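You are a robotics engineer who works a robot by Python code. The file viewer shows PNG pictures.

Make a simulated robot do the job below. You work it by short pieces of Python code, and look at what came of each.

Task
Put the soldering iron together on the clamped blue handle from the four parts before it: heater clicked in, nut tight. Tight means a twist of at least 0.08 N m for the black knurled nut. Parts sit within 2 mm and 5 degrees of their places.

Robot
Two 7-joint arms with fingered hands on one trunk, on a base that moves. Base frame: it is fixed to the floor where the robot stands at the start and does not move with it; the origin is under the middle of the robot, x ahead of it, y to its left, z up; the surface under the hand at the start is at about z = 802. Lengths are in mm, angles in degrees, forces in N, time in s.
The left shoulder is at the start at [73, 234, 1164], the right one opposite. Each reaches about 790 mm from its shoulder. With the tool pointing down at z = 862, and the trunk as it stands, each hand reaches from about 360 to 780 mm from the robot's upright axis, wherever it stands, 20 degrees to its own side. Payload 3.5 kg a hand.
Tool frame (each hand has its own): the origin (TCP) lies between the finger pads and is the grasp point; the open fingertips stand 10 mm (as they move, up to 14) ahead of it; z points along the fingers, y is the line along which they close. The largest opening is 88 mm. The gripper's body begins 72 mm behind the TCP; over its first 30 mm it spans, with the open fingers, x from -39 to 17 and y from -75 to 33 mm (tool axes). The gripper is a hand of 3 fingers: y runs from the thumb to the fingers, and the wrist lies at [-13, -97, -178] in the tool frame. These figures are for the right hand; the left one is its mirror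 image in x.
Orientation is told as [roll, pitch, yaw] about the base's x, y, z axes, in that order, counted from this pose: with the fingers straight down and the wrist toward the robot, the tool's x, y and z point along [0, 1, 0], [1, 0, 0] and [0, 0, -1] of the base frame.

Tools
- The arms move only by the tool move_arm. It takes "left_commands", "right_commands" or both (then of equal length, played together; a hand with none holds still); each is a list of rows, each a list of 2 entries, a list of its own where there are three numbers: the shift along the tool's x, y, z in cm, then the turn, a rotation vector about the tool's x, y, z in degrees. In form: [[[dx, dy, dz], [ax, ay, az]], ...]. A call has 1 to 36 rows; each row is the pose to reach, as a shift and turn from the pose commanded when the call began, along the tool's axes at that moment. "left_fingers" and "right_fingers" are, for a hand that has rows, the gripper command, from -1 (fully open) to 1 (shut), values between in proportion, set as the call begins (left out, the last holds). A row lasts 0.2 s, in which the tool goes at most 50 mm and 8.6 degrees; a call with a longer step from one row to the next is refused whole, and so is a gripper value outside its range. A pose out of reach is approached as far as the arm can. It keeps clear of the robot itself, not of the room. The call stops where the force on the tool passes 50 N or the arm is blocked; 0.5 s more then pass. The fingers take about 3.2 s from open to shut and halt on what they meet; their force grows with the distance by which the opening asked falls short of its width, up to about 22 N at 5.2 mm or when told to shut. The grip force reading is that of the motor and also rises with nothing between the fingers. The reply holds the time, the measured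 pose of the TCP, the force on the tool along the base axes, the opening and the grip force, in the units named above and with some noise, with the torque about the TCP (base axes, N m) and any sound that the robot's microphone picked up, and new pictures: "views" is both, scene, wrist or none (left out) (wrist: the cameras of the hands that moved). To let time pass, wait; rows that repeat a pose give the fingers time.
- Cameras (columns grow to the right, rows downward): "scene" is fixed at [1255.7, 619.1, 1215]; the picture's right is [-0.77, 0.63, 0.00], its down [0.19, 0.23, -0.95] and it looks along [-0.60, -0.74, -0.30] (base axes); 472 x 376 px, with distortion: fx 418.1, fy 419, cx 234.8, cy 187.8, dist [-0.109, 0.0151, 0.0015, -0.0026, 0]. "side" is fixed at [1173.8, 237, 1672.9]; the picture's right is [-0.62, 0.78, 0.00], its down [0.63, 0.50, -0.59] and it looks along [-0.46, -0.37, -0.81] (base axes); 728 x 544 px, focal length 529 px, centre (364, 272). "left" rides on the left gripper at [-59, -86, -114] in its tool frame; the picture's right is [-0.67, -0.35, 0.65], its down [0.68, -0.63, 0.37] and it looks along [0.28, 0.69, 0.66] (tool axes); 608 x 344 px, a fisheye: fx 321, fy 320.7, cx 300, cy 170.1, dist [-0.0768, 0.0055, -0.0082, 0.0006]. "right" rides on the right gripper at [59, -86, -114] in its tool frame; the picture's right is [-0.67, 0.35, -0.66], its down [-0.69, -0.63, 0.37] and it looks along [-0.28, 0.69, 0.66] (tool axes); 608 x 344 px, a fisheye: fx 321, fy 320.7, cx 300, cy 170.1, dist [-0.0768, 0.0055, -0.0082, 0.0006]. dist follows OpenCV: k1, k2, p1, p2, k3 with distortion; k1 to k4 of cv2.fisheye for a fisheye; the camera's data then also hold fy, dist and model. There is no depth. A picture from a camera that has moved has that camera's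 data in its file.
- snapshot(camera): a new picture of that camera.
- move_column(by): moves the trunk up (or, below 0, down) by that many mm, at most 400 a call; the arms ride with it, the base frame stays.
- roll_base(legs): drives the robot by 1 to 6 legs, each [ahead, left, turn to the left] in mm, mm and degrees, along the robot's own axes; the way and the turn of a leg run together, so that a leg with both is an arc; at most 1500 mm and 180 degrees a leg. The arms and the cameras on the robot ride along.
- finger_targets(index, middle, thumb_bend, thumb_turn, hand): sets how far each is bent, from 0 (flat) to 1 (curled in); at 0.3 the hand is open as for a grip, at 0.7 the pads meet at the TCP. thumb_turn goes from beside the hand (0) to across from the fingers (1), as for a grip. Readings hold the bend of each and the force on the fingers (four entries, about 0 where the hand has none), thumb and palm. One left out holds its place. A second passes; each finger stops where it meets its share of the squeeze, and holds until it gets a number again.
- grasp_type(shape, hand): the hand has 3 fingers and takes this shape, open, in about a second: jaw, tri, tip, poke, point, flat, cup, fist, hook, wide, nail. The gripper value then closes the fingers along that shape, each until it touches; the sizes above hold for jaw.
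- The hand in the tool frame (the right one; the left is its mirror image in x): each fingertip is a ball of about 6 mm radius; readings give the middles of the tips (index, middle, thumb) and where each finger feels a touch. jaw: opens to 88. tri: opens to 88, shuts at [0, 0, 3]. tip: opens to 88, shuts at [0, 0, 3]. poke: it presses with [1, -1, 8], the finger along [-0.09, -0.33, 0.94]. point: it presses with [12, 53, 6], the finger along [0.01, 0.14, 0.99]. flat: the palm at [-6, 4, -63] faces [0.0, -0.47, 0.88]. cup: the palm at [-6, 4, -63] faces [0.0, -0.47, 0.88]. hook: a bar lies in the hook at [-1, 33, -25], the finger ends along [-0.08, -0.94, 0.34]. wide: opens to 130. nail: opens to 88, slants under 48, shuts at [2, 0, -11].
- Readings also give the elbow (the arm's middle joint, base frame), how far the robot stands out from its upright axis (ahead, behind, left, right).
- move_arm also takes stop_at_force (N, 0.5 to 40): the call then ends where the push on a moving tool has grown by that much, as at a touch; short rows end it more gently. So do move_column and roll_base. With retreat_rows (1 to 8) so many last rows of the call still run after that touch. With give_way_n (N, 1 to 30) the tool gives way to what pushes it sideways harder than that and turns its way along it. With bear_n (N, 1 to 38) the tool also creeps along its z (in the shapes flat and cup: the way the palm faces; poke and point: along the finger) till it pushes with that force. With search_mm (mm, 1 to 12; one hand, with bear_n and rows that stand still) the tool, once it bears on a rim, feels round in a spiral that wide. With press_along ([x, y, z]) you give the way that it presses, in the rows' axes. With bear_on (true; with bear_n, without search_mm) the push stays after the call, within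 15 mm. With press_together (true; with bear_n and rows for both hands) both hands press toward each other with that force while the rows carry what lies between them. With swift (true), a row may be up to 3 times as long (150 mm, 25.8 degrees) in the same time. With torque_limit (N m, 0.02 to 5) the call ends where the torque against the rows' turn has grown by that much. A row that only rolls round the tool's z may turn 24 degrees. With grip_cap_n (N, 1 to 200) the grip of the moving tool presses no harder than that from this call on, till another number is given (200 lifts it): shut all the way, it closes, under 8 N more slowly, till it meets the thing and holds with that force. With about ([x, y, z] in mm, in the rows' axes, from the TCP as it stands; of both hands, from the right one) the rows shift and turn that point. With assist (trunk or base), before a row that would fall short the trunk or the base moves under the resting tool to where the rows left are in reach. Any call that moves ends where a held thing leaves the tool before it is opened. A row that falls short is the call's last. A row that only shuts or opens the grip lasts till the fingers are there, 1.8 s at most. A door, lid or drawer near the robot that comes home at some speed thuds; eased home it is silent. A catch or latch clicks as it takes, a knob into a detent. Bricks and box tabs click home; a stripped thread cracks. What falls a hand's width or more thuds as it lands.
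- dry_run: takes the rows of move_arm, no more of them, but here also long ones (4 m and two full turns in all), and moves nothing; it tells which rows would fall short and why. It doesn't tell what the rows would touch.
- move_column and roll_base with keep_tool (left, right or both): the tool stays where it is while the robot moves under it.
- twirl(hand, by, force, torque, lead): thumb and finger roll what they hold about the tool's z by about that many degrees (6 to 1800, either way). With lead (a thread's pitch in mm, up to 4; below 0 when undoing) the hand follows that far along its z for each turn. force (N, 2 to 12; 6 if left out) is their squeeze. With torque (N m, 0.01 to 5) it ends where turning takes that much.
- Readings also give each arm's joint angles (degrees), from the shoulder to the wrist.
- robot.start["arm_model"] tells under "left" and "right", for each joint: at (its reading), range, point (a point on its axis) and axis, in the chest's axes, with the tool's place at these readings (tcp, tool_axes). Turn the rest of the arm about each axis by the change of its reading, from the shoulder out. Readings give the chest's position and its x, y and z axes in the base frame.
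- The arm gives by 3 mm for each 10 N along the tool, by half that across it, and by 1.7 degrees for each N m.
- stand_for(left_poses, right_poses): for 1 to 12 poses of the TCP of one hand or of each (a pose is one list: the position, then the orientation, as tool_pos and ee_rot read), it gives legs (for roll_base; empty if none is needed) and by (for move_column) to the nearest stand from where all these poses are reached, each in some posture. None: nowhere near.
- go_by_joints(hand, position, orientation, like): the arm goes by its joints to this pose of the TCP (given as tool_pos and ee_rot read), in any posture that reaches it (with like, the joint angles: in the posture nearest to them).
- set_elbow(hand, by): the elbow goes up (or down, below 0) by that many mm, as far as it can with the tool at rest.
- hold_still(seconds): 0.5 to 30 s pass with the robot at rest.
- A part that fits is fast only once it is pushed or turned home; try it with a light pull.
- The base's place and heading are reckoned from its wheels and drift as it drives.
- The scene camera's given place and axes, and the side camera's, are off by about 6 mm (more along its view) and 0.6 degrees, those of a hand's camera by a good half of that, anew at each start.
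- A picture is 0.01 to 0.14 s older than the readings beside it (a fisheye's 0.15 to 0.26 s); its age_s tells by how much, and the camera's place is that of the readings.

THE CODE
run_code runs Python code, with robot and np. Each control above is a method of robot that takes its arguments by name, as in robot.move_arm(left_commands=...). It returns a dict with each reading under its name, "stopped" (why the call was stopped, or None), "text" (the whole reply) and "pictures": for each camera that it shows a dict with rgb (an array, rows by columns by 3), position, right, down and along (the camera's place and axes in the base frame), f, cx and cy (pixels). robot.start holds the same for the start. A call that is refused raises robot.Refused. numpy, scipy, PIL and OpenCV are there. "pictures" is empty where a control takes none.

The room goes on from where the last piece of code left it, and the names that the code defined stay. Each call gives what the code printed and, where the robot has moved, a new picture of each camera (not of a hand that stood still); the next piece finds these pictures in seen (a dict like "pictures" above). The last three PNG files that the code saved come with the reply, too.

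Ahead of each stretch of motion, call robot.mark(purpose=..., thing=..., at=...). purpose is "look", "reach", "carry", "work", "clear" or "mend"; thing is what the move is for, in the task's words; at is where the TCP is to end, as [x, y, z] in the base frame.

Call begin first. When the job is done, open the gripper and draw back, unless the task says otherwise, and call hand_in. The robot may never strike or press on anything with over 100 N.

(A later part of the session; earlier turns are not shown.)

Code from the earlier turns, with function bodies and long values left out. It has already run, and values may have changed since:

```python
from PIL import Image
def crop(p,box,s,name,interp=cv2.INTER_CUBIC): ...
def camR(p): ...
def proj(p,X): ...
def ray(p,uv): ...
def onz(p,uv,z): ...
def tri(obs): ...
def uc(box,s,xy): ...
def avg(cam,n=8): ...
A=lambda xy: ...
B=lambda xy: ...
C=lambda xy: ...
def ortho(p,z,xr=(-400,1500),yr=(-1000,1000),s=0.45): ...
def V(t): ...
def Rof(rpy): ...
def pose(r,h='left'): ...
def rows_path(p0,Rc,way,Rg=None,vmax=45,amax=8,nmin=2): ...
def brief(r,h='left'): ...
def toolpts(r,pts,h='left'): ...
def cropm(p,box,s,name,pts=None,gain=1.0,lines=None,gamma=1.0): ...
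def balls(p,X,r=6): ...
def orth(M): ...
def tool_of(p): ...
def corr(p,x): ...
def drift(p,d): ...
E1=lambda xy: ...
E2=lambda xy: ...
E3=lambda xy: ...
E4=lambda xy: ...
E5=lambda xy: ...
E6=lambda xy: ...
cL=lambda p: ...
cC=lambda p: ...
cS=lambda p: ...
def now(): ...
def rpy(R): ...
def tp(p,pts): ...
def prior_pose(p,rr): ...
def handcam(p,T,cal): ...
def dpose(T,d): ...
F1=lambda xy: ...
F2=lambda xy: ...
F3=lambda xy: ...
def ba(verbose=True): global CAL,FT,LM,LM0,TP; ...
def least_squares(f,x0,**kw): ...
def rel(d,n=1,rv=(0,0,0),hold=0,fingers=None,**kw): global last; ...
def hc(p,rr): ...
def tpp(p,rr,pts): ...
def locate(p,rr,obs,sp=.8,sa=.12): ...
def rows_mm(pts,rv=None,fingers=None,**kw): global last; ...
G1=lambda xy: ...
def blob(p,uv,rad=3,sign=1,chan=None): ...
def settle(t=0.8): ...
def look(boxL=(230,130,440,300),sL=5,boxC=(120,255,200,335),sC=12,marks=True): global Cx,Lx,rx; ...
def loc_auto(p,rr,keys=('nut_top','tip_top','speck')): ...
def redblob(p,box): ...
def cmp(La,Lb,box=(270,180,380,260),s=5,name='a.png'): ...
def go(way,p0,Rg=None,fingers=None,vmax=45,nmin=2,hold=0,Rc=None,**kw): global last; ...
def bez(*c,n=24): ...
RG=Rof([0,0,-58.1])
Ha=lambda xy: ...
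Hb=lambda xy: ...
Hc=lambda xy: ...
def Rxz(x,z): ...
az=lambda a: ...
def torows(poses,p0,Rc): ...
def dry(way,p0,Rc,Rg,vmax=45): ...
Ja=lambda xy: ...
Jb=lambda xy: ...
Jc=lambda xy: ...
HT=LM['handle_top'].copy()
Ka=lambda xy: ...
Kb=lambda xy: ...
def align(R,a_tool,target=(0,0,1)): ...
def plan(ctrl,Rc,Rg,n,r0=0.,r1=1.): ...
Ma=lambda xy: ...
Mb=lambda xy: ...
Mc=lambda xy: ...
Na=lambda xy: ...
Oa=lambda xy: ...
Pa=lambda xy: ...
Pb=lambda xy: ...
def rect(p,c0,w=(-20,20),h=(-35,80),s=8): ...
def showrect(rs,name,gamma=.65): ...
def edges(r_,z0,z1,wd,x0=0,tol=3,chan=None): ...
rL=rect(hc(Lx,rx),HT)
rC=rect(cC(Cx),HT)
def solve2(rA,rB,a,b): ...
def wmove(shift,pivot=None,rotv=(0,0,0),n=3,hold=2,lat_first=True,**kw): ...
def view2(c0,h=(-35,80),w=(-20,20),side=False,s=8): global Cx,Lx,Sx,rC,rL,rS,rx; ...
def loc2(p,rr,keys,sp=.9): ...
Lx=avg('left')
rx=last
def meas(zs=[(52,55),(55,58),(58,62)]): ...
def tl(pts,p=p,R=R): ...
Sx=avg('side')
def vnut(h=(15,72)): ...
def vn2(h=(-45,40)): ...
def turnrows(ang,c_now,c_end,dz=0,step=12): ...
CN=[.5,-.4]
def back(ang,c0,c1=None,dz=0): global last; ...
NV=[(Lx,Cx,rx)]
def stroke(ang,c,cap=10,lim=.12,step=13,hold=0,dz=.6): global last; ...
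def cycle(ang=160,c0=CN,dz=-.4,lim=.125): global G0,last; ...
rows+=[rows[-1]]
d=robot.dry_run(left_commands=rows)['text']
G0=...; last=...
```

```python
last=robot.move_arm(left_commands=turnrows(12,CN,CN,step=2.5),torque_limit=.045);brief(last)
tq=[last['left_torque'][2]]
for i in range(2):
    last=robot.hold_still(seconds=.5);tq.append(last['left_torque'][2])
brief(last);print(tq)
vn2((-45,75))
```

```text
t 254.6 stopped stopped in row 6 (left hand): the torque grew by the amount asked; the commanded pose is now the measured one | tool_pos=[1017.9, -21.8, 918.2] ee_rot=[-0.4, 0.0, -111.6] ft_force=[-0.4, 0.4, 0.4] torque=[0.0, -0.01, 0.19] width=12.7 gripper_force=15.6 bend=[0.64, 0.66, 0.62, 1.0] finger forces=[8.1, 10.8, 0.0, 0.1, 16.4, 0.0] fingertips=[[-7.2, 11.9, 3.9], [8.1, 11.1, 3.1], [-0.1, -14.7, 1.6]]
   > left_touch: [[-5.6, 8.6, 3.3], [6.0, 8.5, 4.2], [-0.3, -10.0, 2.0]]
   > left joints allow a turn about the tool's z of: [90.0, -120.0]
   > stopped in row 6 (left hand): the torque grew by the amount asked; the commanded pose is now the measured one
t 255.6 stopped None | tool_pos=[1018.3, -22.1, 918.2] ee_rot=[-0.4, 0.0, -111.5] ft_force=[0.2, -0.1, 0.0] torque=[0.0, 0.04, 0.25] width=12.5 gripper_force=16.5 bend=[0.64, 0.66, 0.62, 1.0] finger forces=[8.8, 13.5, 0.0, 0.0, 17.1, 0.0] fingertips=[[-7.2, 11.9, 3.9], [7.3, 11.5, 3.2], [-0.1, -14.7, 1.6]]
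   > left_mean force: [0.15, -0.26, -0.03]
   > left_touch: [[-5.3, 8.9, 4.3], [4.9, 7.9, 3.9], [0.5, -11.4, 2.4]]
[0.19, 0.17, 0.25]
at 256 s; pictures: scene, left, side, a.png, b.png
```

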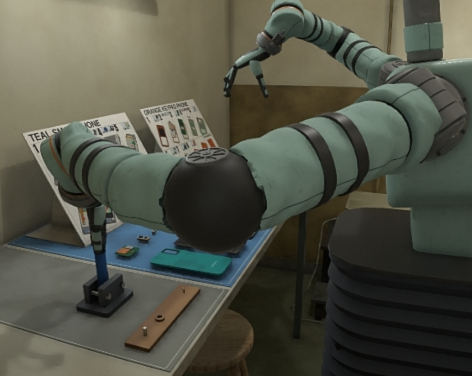

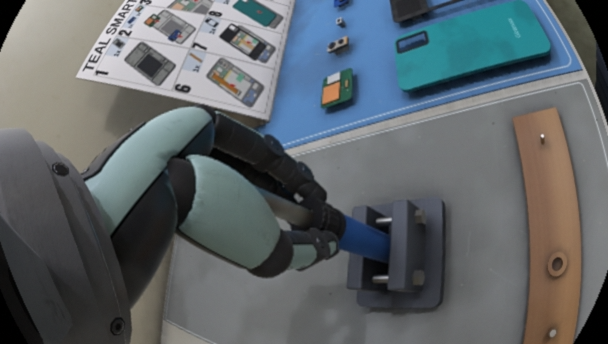

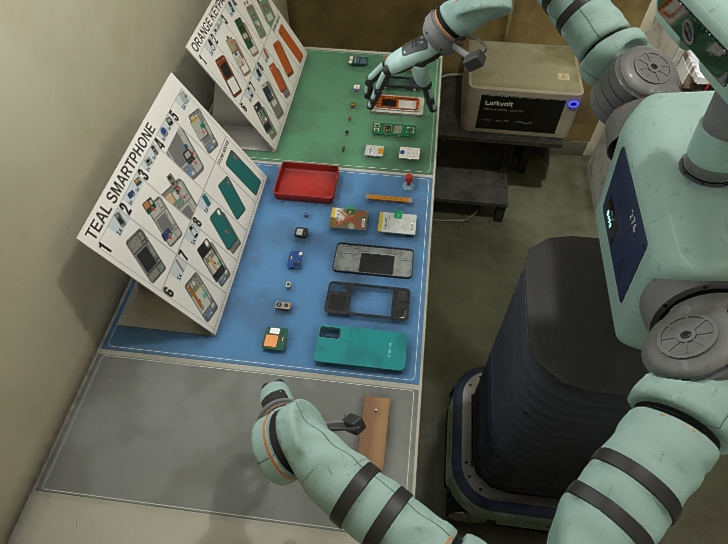

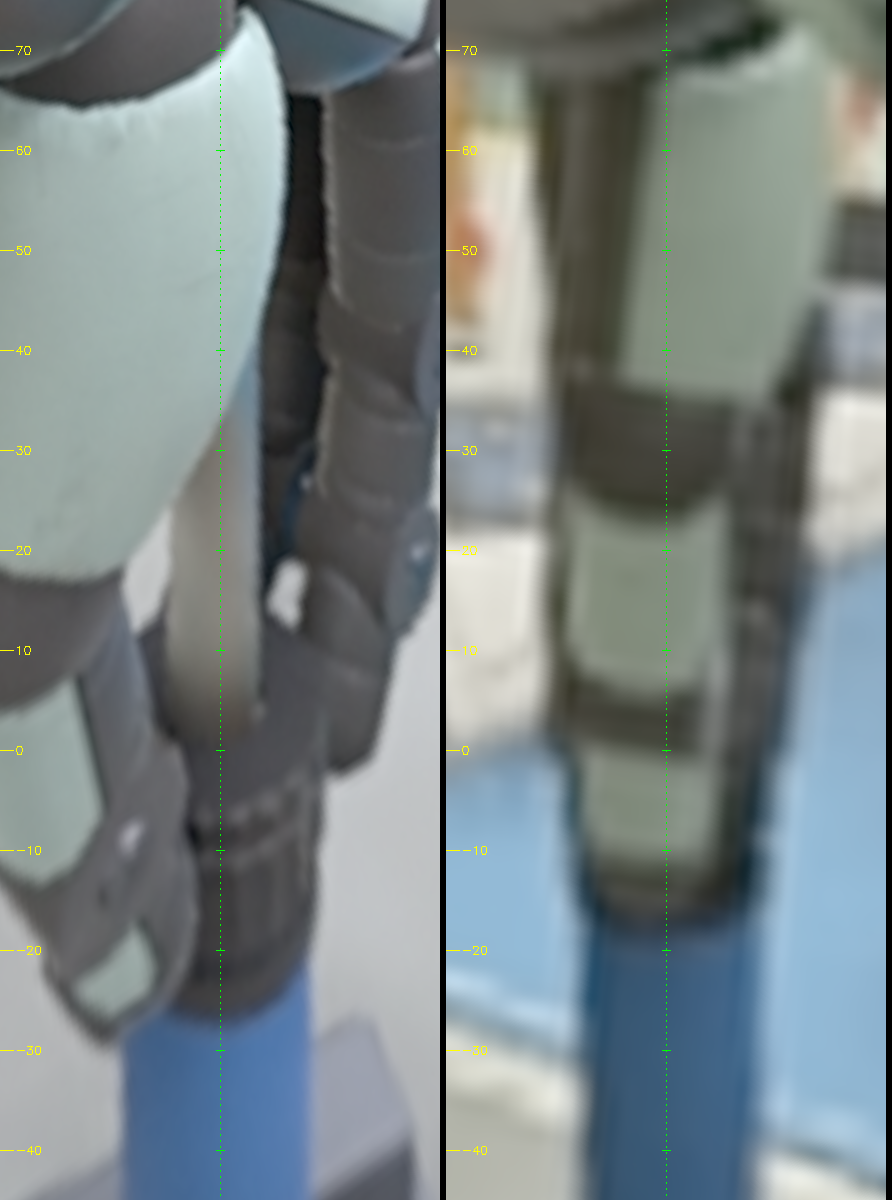

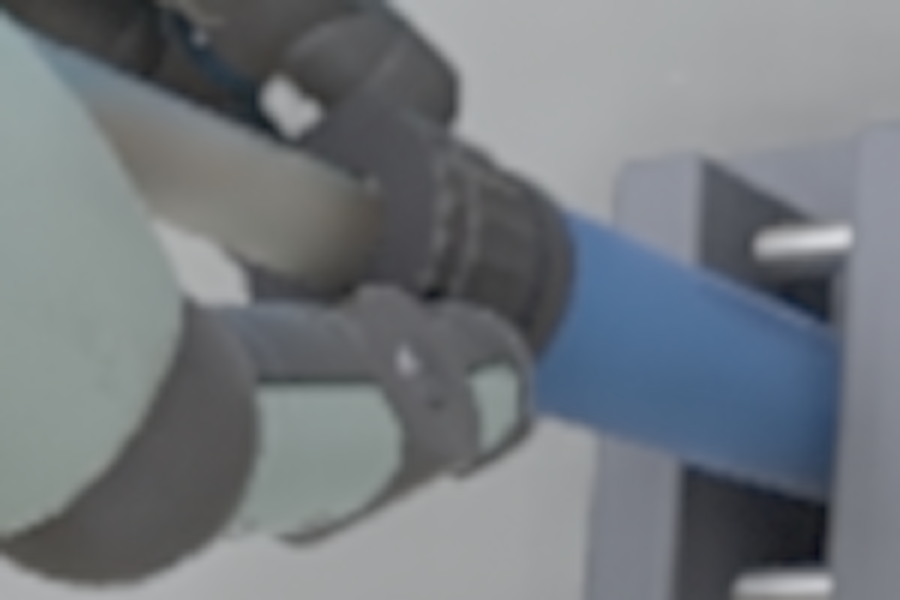

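```python
p0,Rc=pose(last)
p1=p0+[-.5,0,82];goal=np.array([925.,85.,1030.])
ps=[(p0+(p1-p0)*f,Rc) for f in(.15,.4,.7,1)]+plan([p1,p1+[0,0,45],goal+[40,-45,8],goal],Rc,RG,9,0,1)
rows=[[[0,0,0],[0,0,0]]]+torows(ps,p0,Rc);rows+=[rows[-1]]
for p,R in ps: print(np.round(p,1),np.round(rpy(R),1))
d=robot.dry_run(left_commands=rows)['text'];print(d)
if d.startswith('every row'):
    robot.mark(purpose="clear",thing="soldering iron",at=goal.tolist())
    last=robot.move_arm(left_commands=rows,left_fingers=0.0);brief(last)
    view2(HT,h=(-35,75),w=(-20,20),side=True,s=9)
    print(proj(hc(Lx,rx),HT))
    for z in [(10,16),(25,31),(42,48)]: print('slv',z,'L',edges(rL,*z,8.3,0,2),'C',edges(rC,*z,8.3,0,2))
    print('handle L',edges(rL,-35,-29,18.6,0,2,chan=(-1,0,1)),'C',edges(rC,-35,-22,18.6,0,2))
    cropm(cS(Sx),(0,0,728,544),2,'c.png',gamma=.8)
    st=robot.start['pictures'];print(st.keys())
    if 'side' in st: Image.fromarray(st['side']['rgb']).resize((1456,1088),Image.BICUBIC).save('b.png')
```

```text
[1018.2  -22.1  930.5] [  -0.4    0.  -111.5]
[1018.1  -22.1  951. ] [  -0.4    0.  -111.5]
[1018.   -22.1  975.6] [  -0.4    0.  -111.5]
[1017.8  -22.1 1000.2] [  -0.4    0.  -111.5]
[1017.   -21.1 1009.2] [  -0.4    0.  -107.6]
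[1011.5  -14.7 1022.1] [  -0.3    0.  -102.2]
[ 999.8   -1.1 1031.1] [ -0.3   0.  -95.7]
[ 985.1   16.  1035.2] [ -0.2   0.  -88.5]
[ 969.5   34.1 1035.9] [ -0.2   0.  -81.1]
[ 954.5   51.4 1034.8] [ -0.1   0.  -73.9]
[ 941.3   66.6 1033. ] [ -0.1   0.  -67.4]
[ 931.    78.2 1031.2] [ -0.   0. -62.]
[ 925.   85. 1030.] [  0.    0.  -58.1]
every row is in reach
left fingertips at the last pose, as now bent (base frame): [[925.0, 72.0, 1026.0], [937.0, 80.0, 1027.0], [917.0, 99.0, 1028.0]]
t 259.9 stopped None | tool_pos=[925.3, 86.7, 1029.4] ee_rot=[-0.2, -0.1, -58.6] ft_force=[-0.9, 0.0, 0.5] torque=[0.0, 0.02, 0.03] width=43.6 gripper_force=0.1 bend=[0.5, 0.5, 0.5, 1.0] finger forces=[0.1, 0.1, 0.0, 0.0, 0.0, 0.1] fingertips=[[-7.4, 28.1, 2.6], [7.0, 27.7, 2.7], [1.0, -29.0, 3.2]]
   > left joints allow a turn about the tool's z of: [110.0, -50.0]
[313.71 161.84]
slv (10, 16) L (-0.77, 8.49) C (-0.26, 8.64)
slv (25, 31) L (-1.9, 8.61) C (-0.28, 9.16)
slv (42, 48) L (0.03, 4.76) C (0.28, 8.19)
handle L (-1.4, 18.1) C (0.31, 18.46)
dict_keys(['scene', 'right', 'left', 'side'])
at 260 s; pictures: scene, left, side, a.png, c.png, b.png
```

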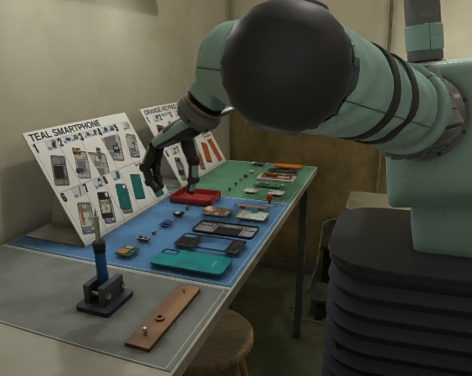

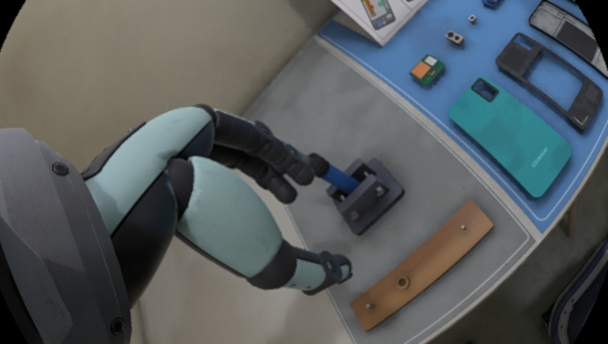

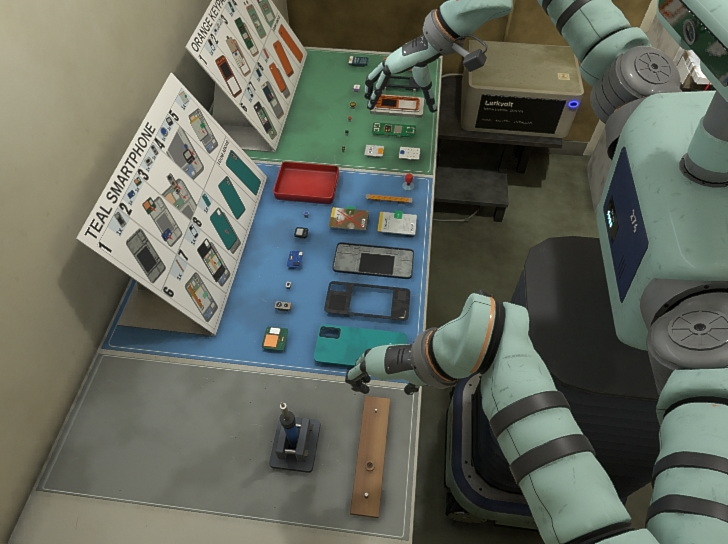

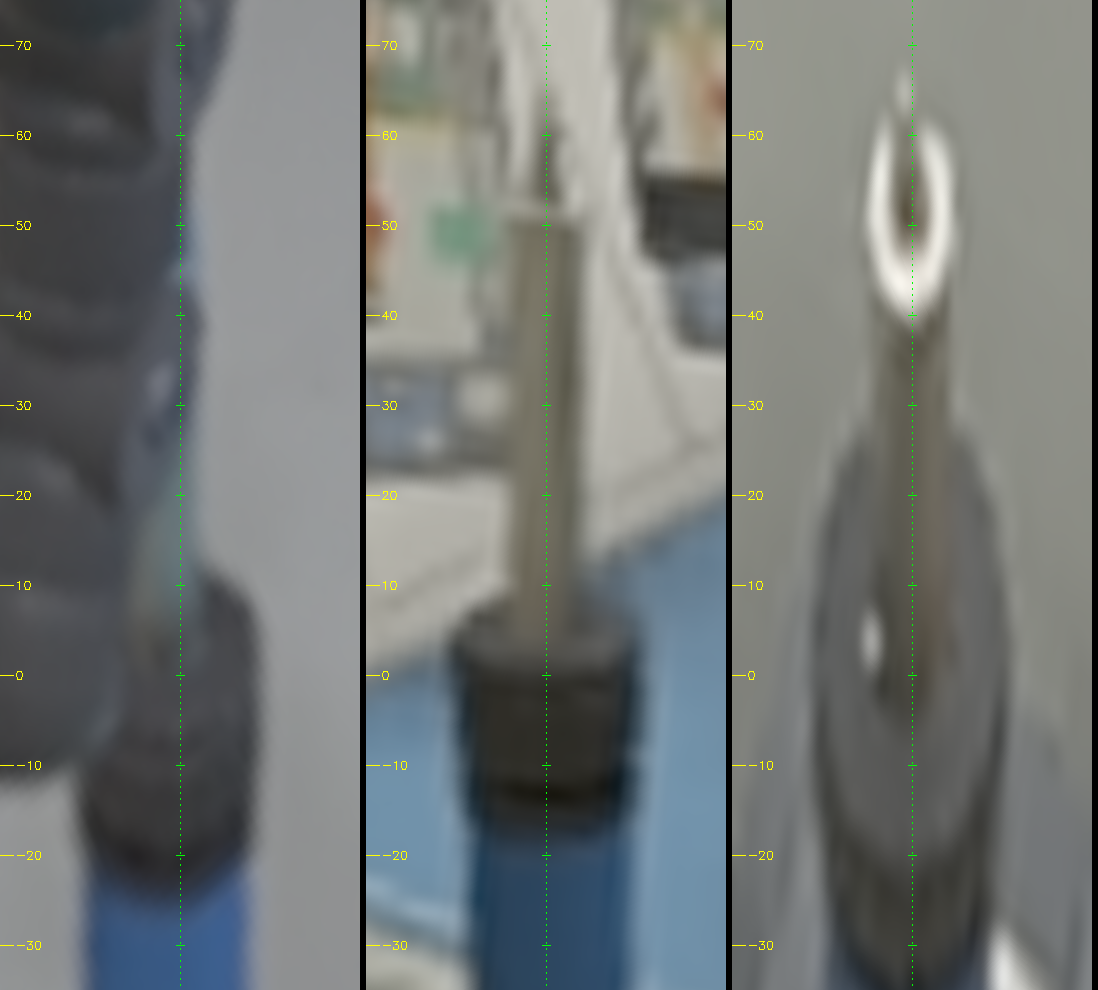

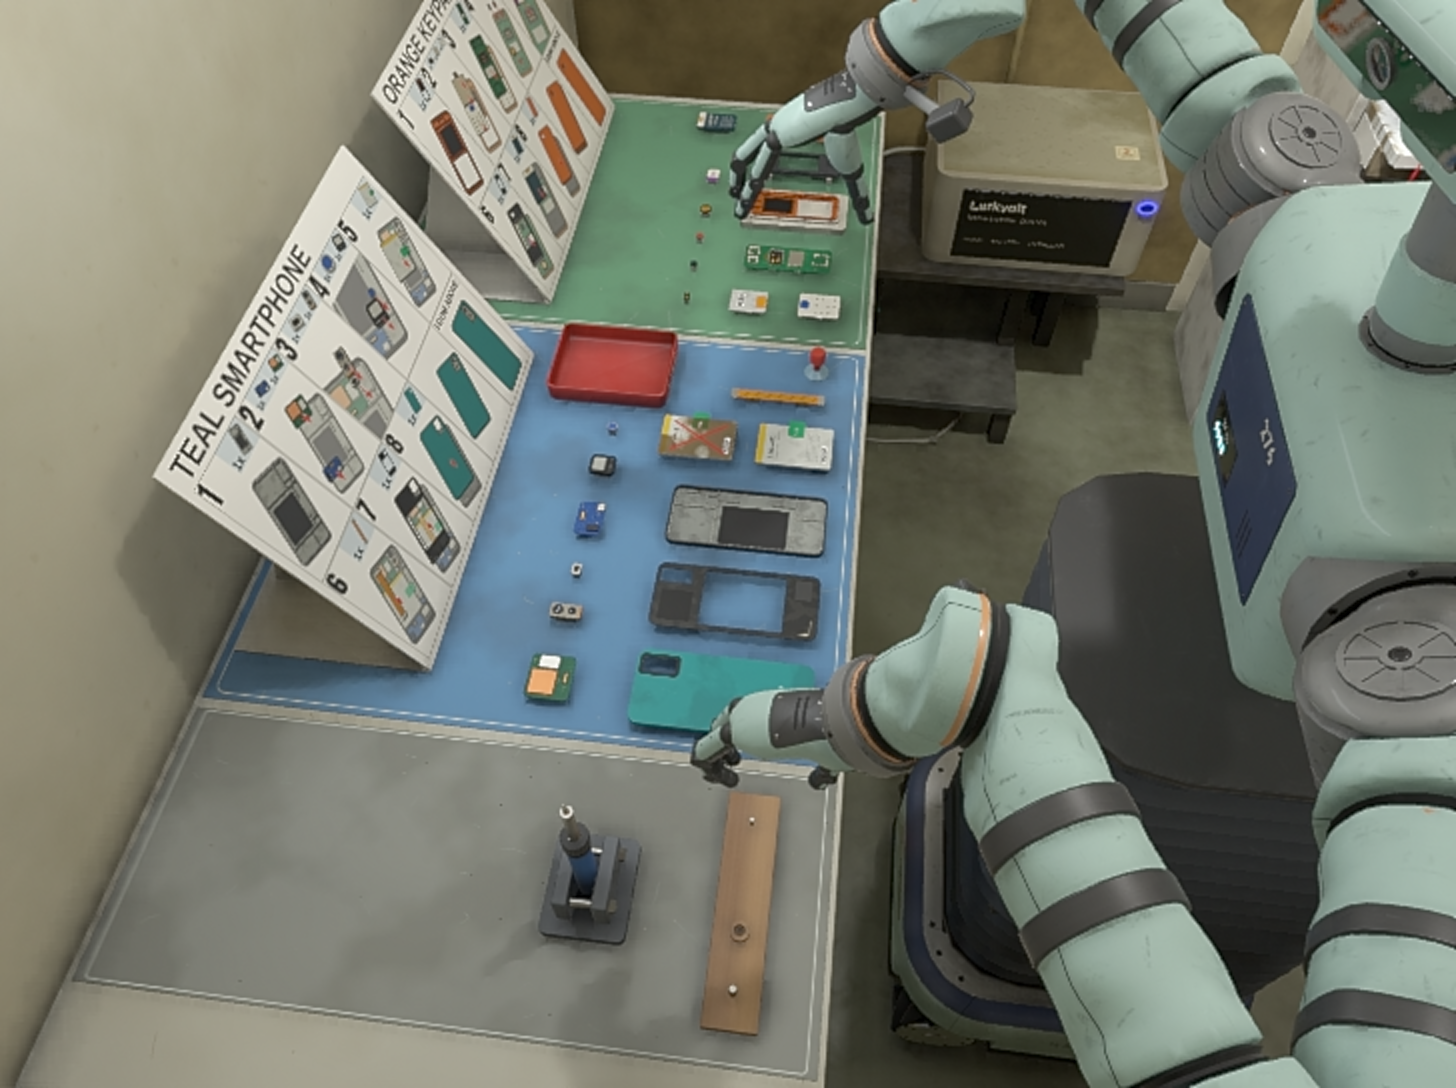

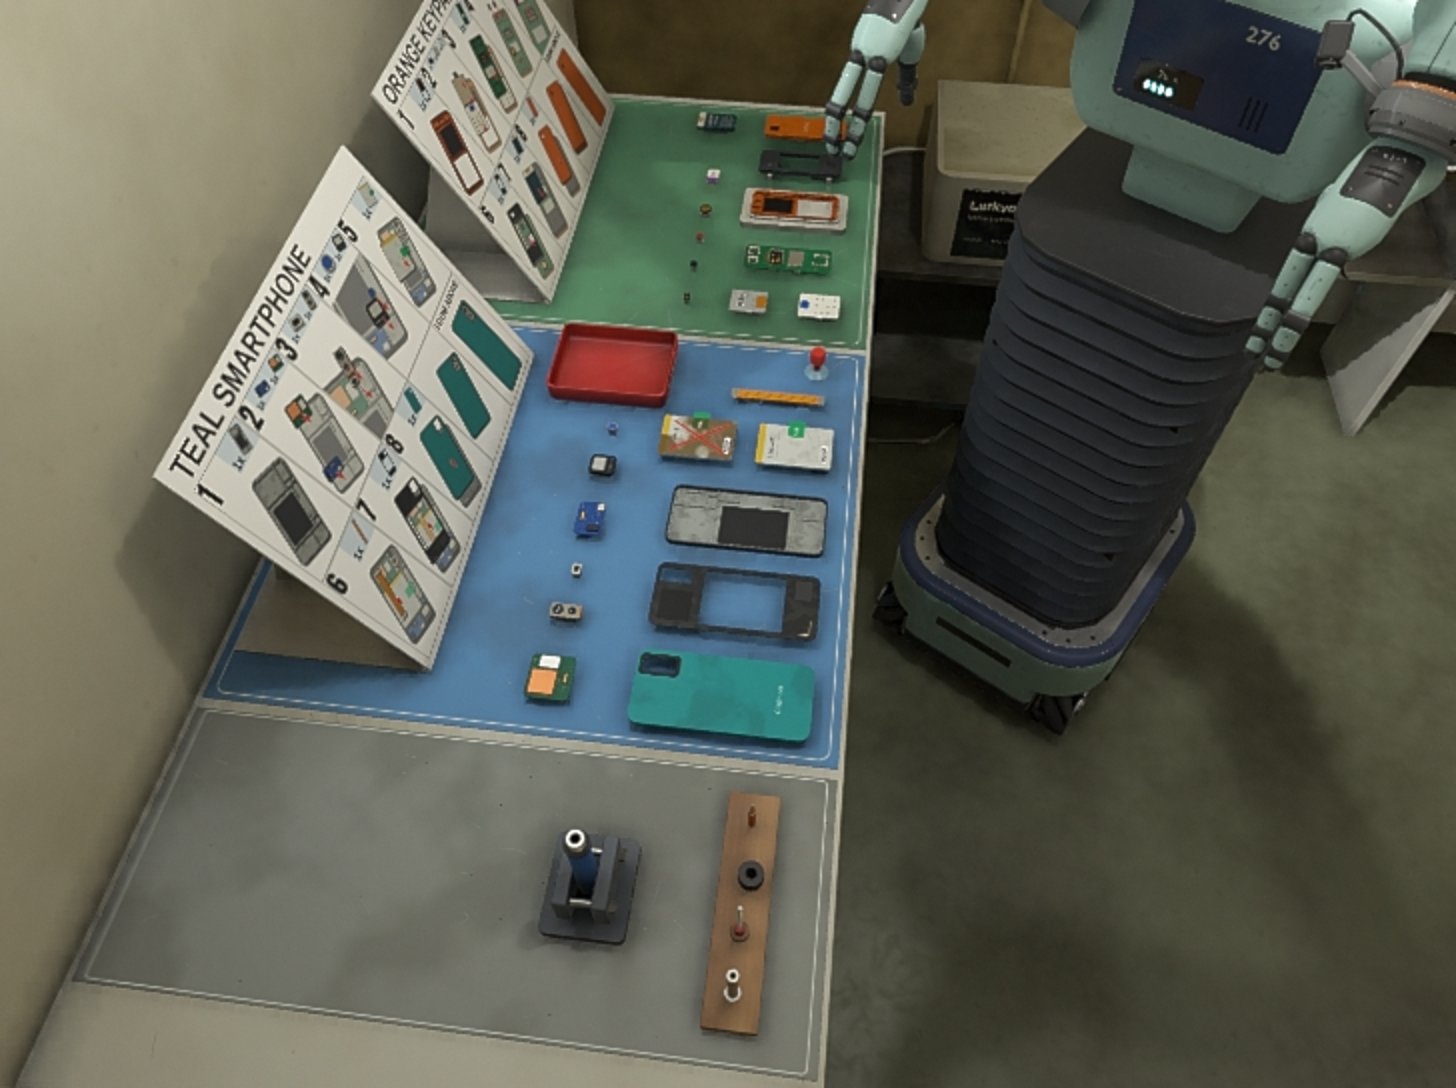

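Request:
hand_in()

```text
Handed in.
```

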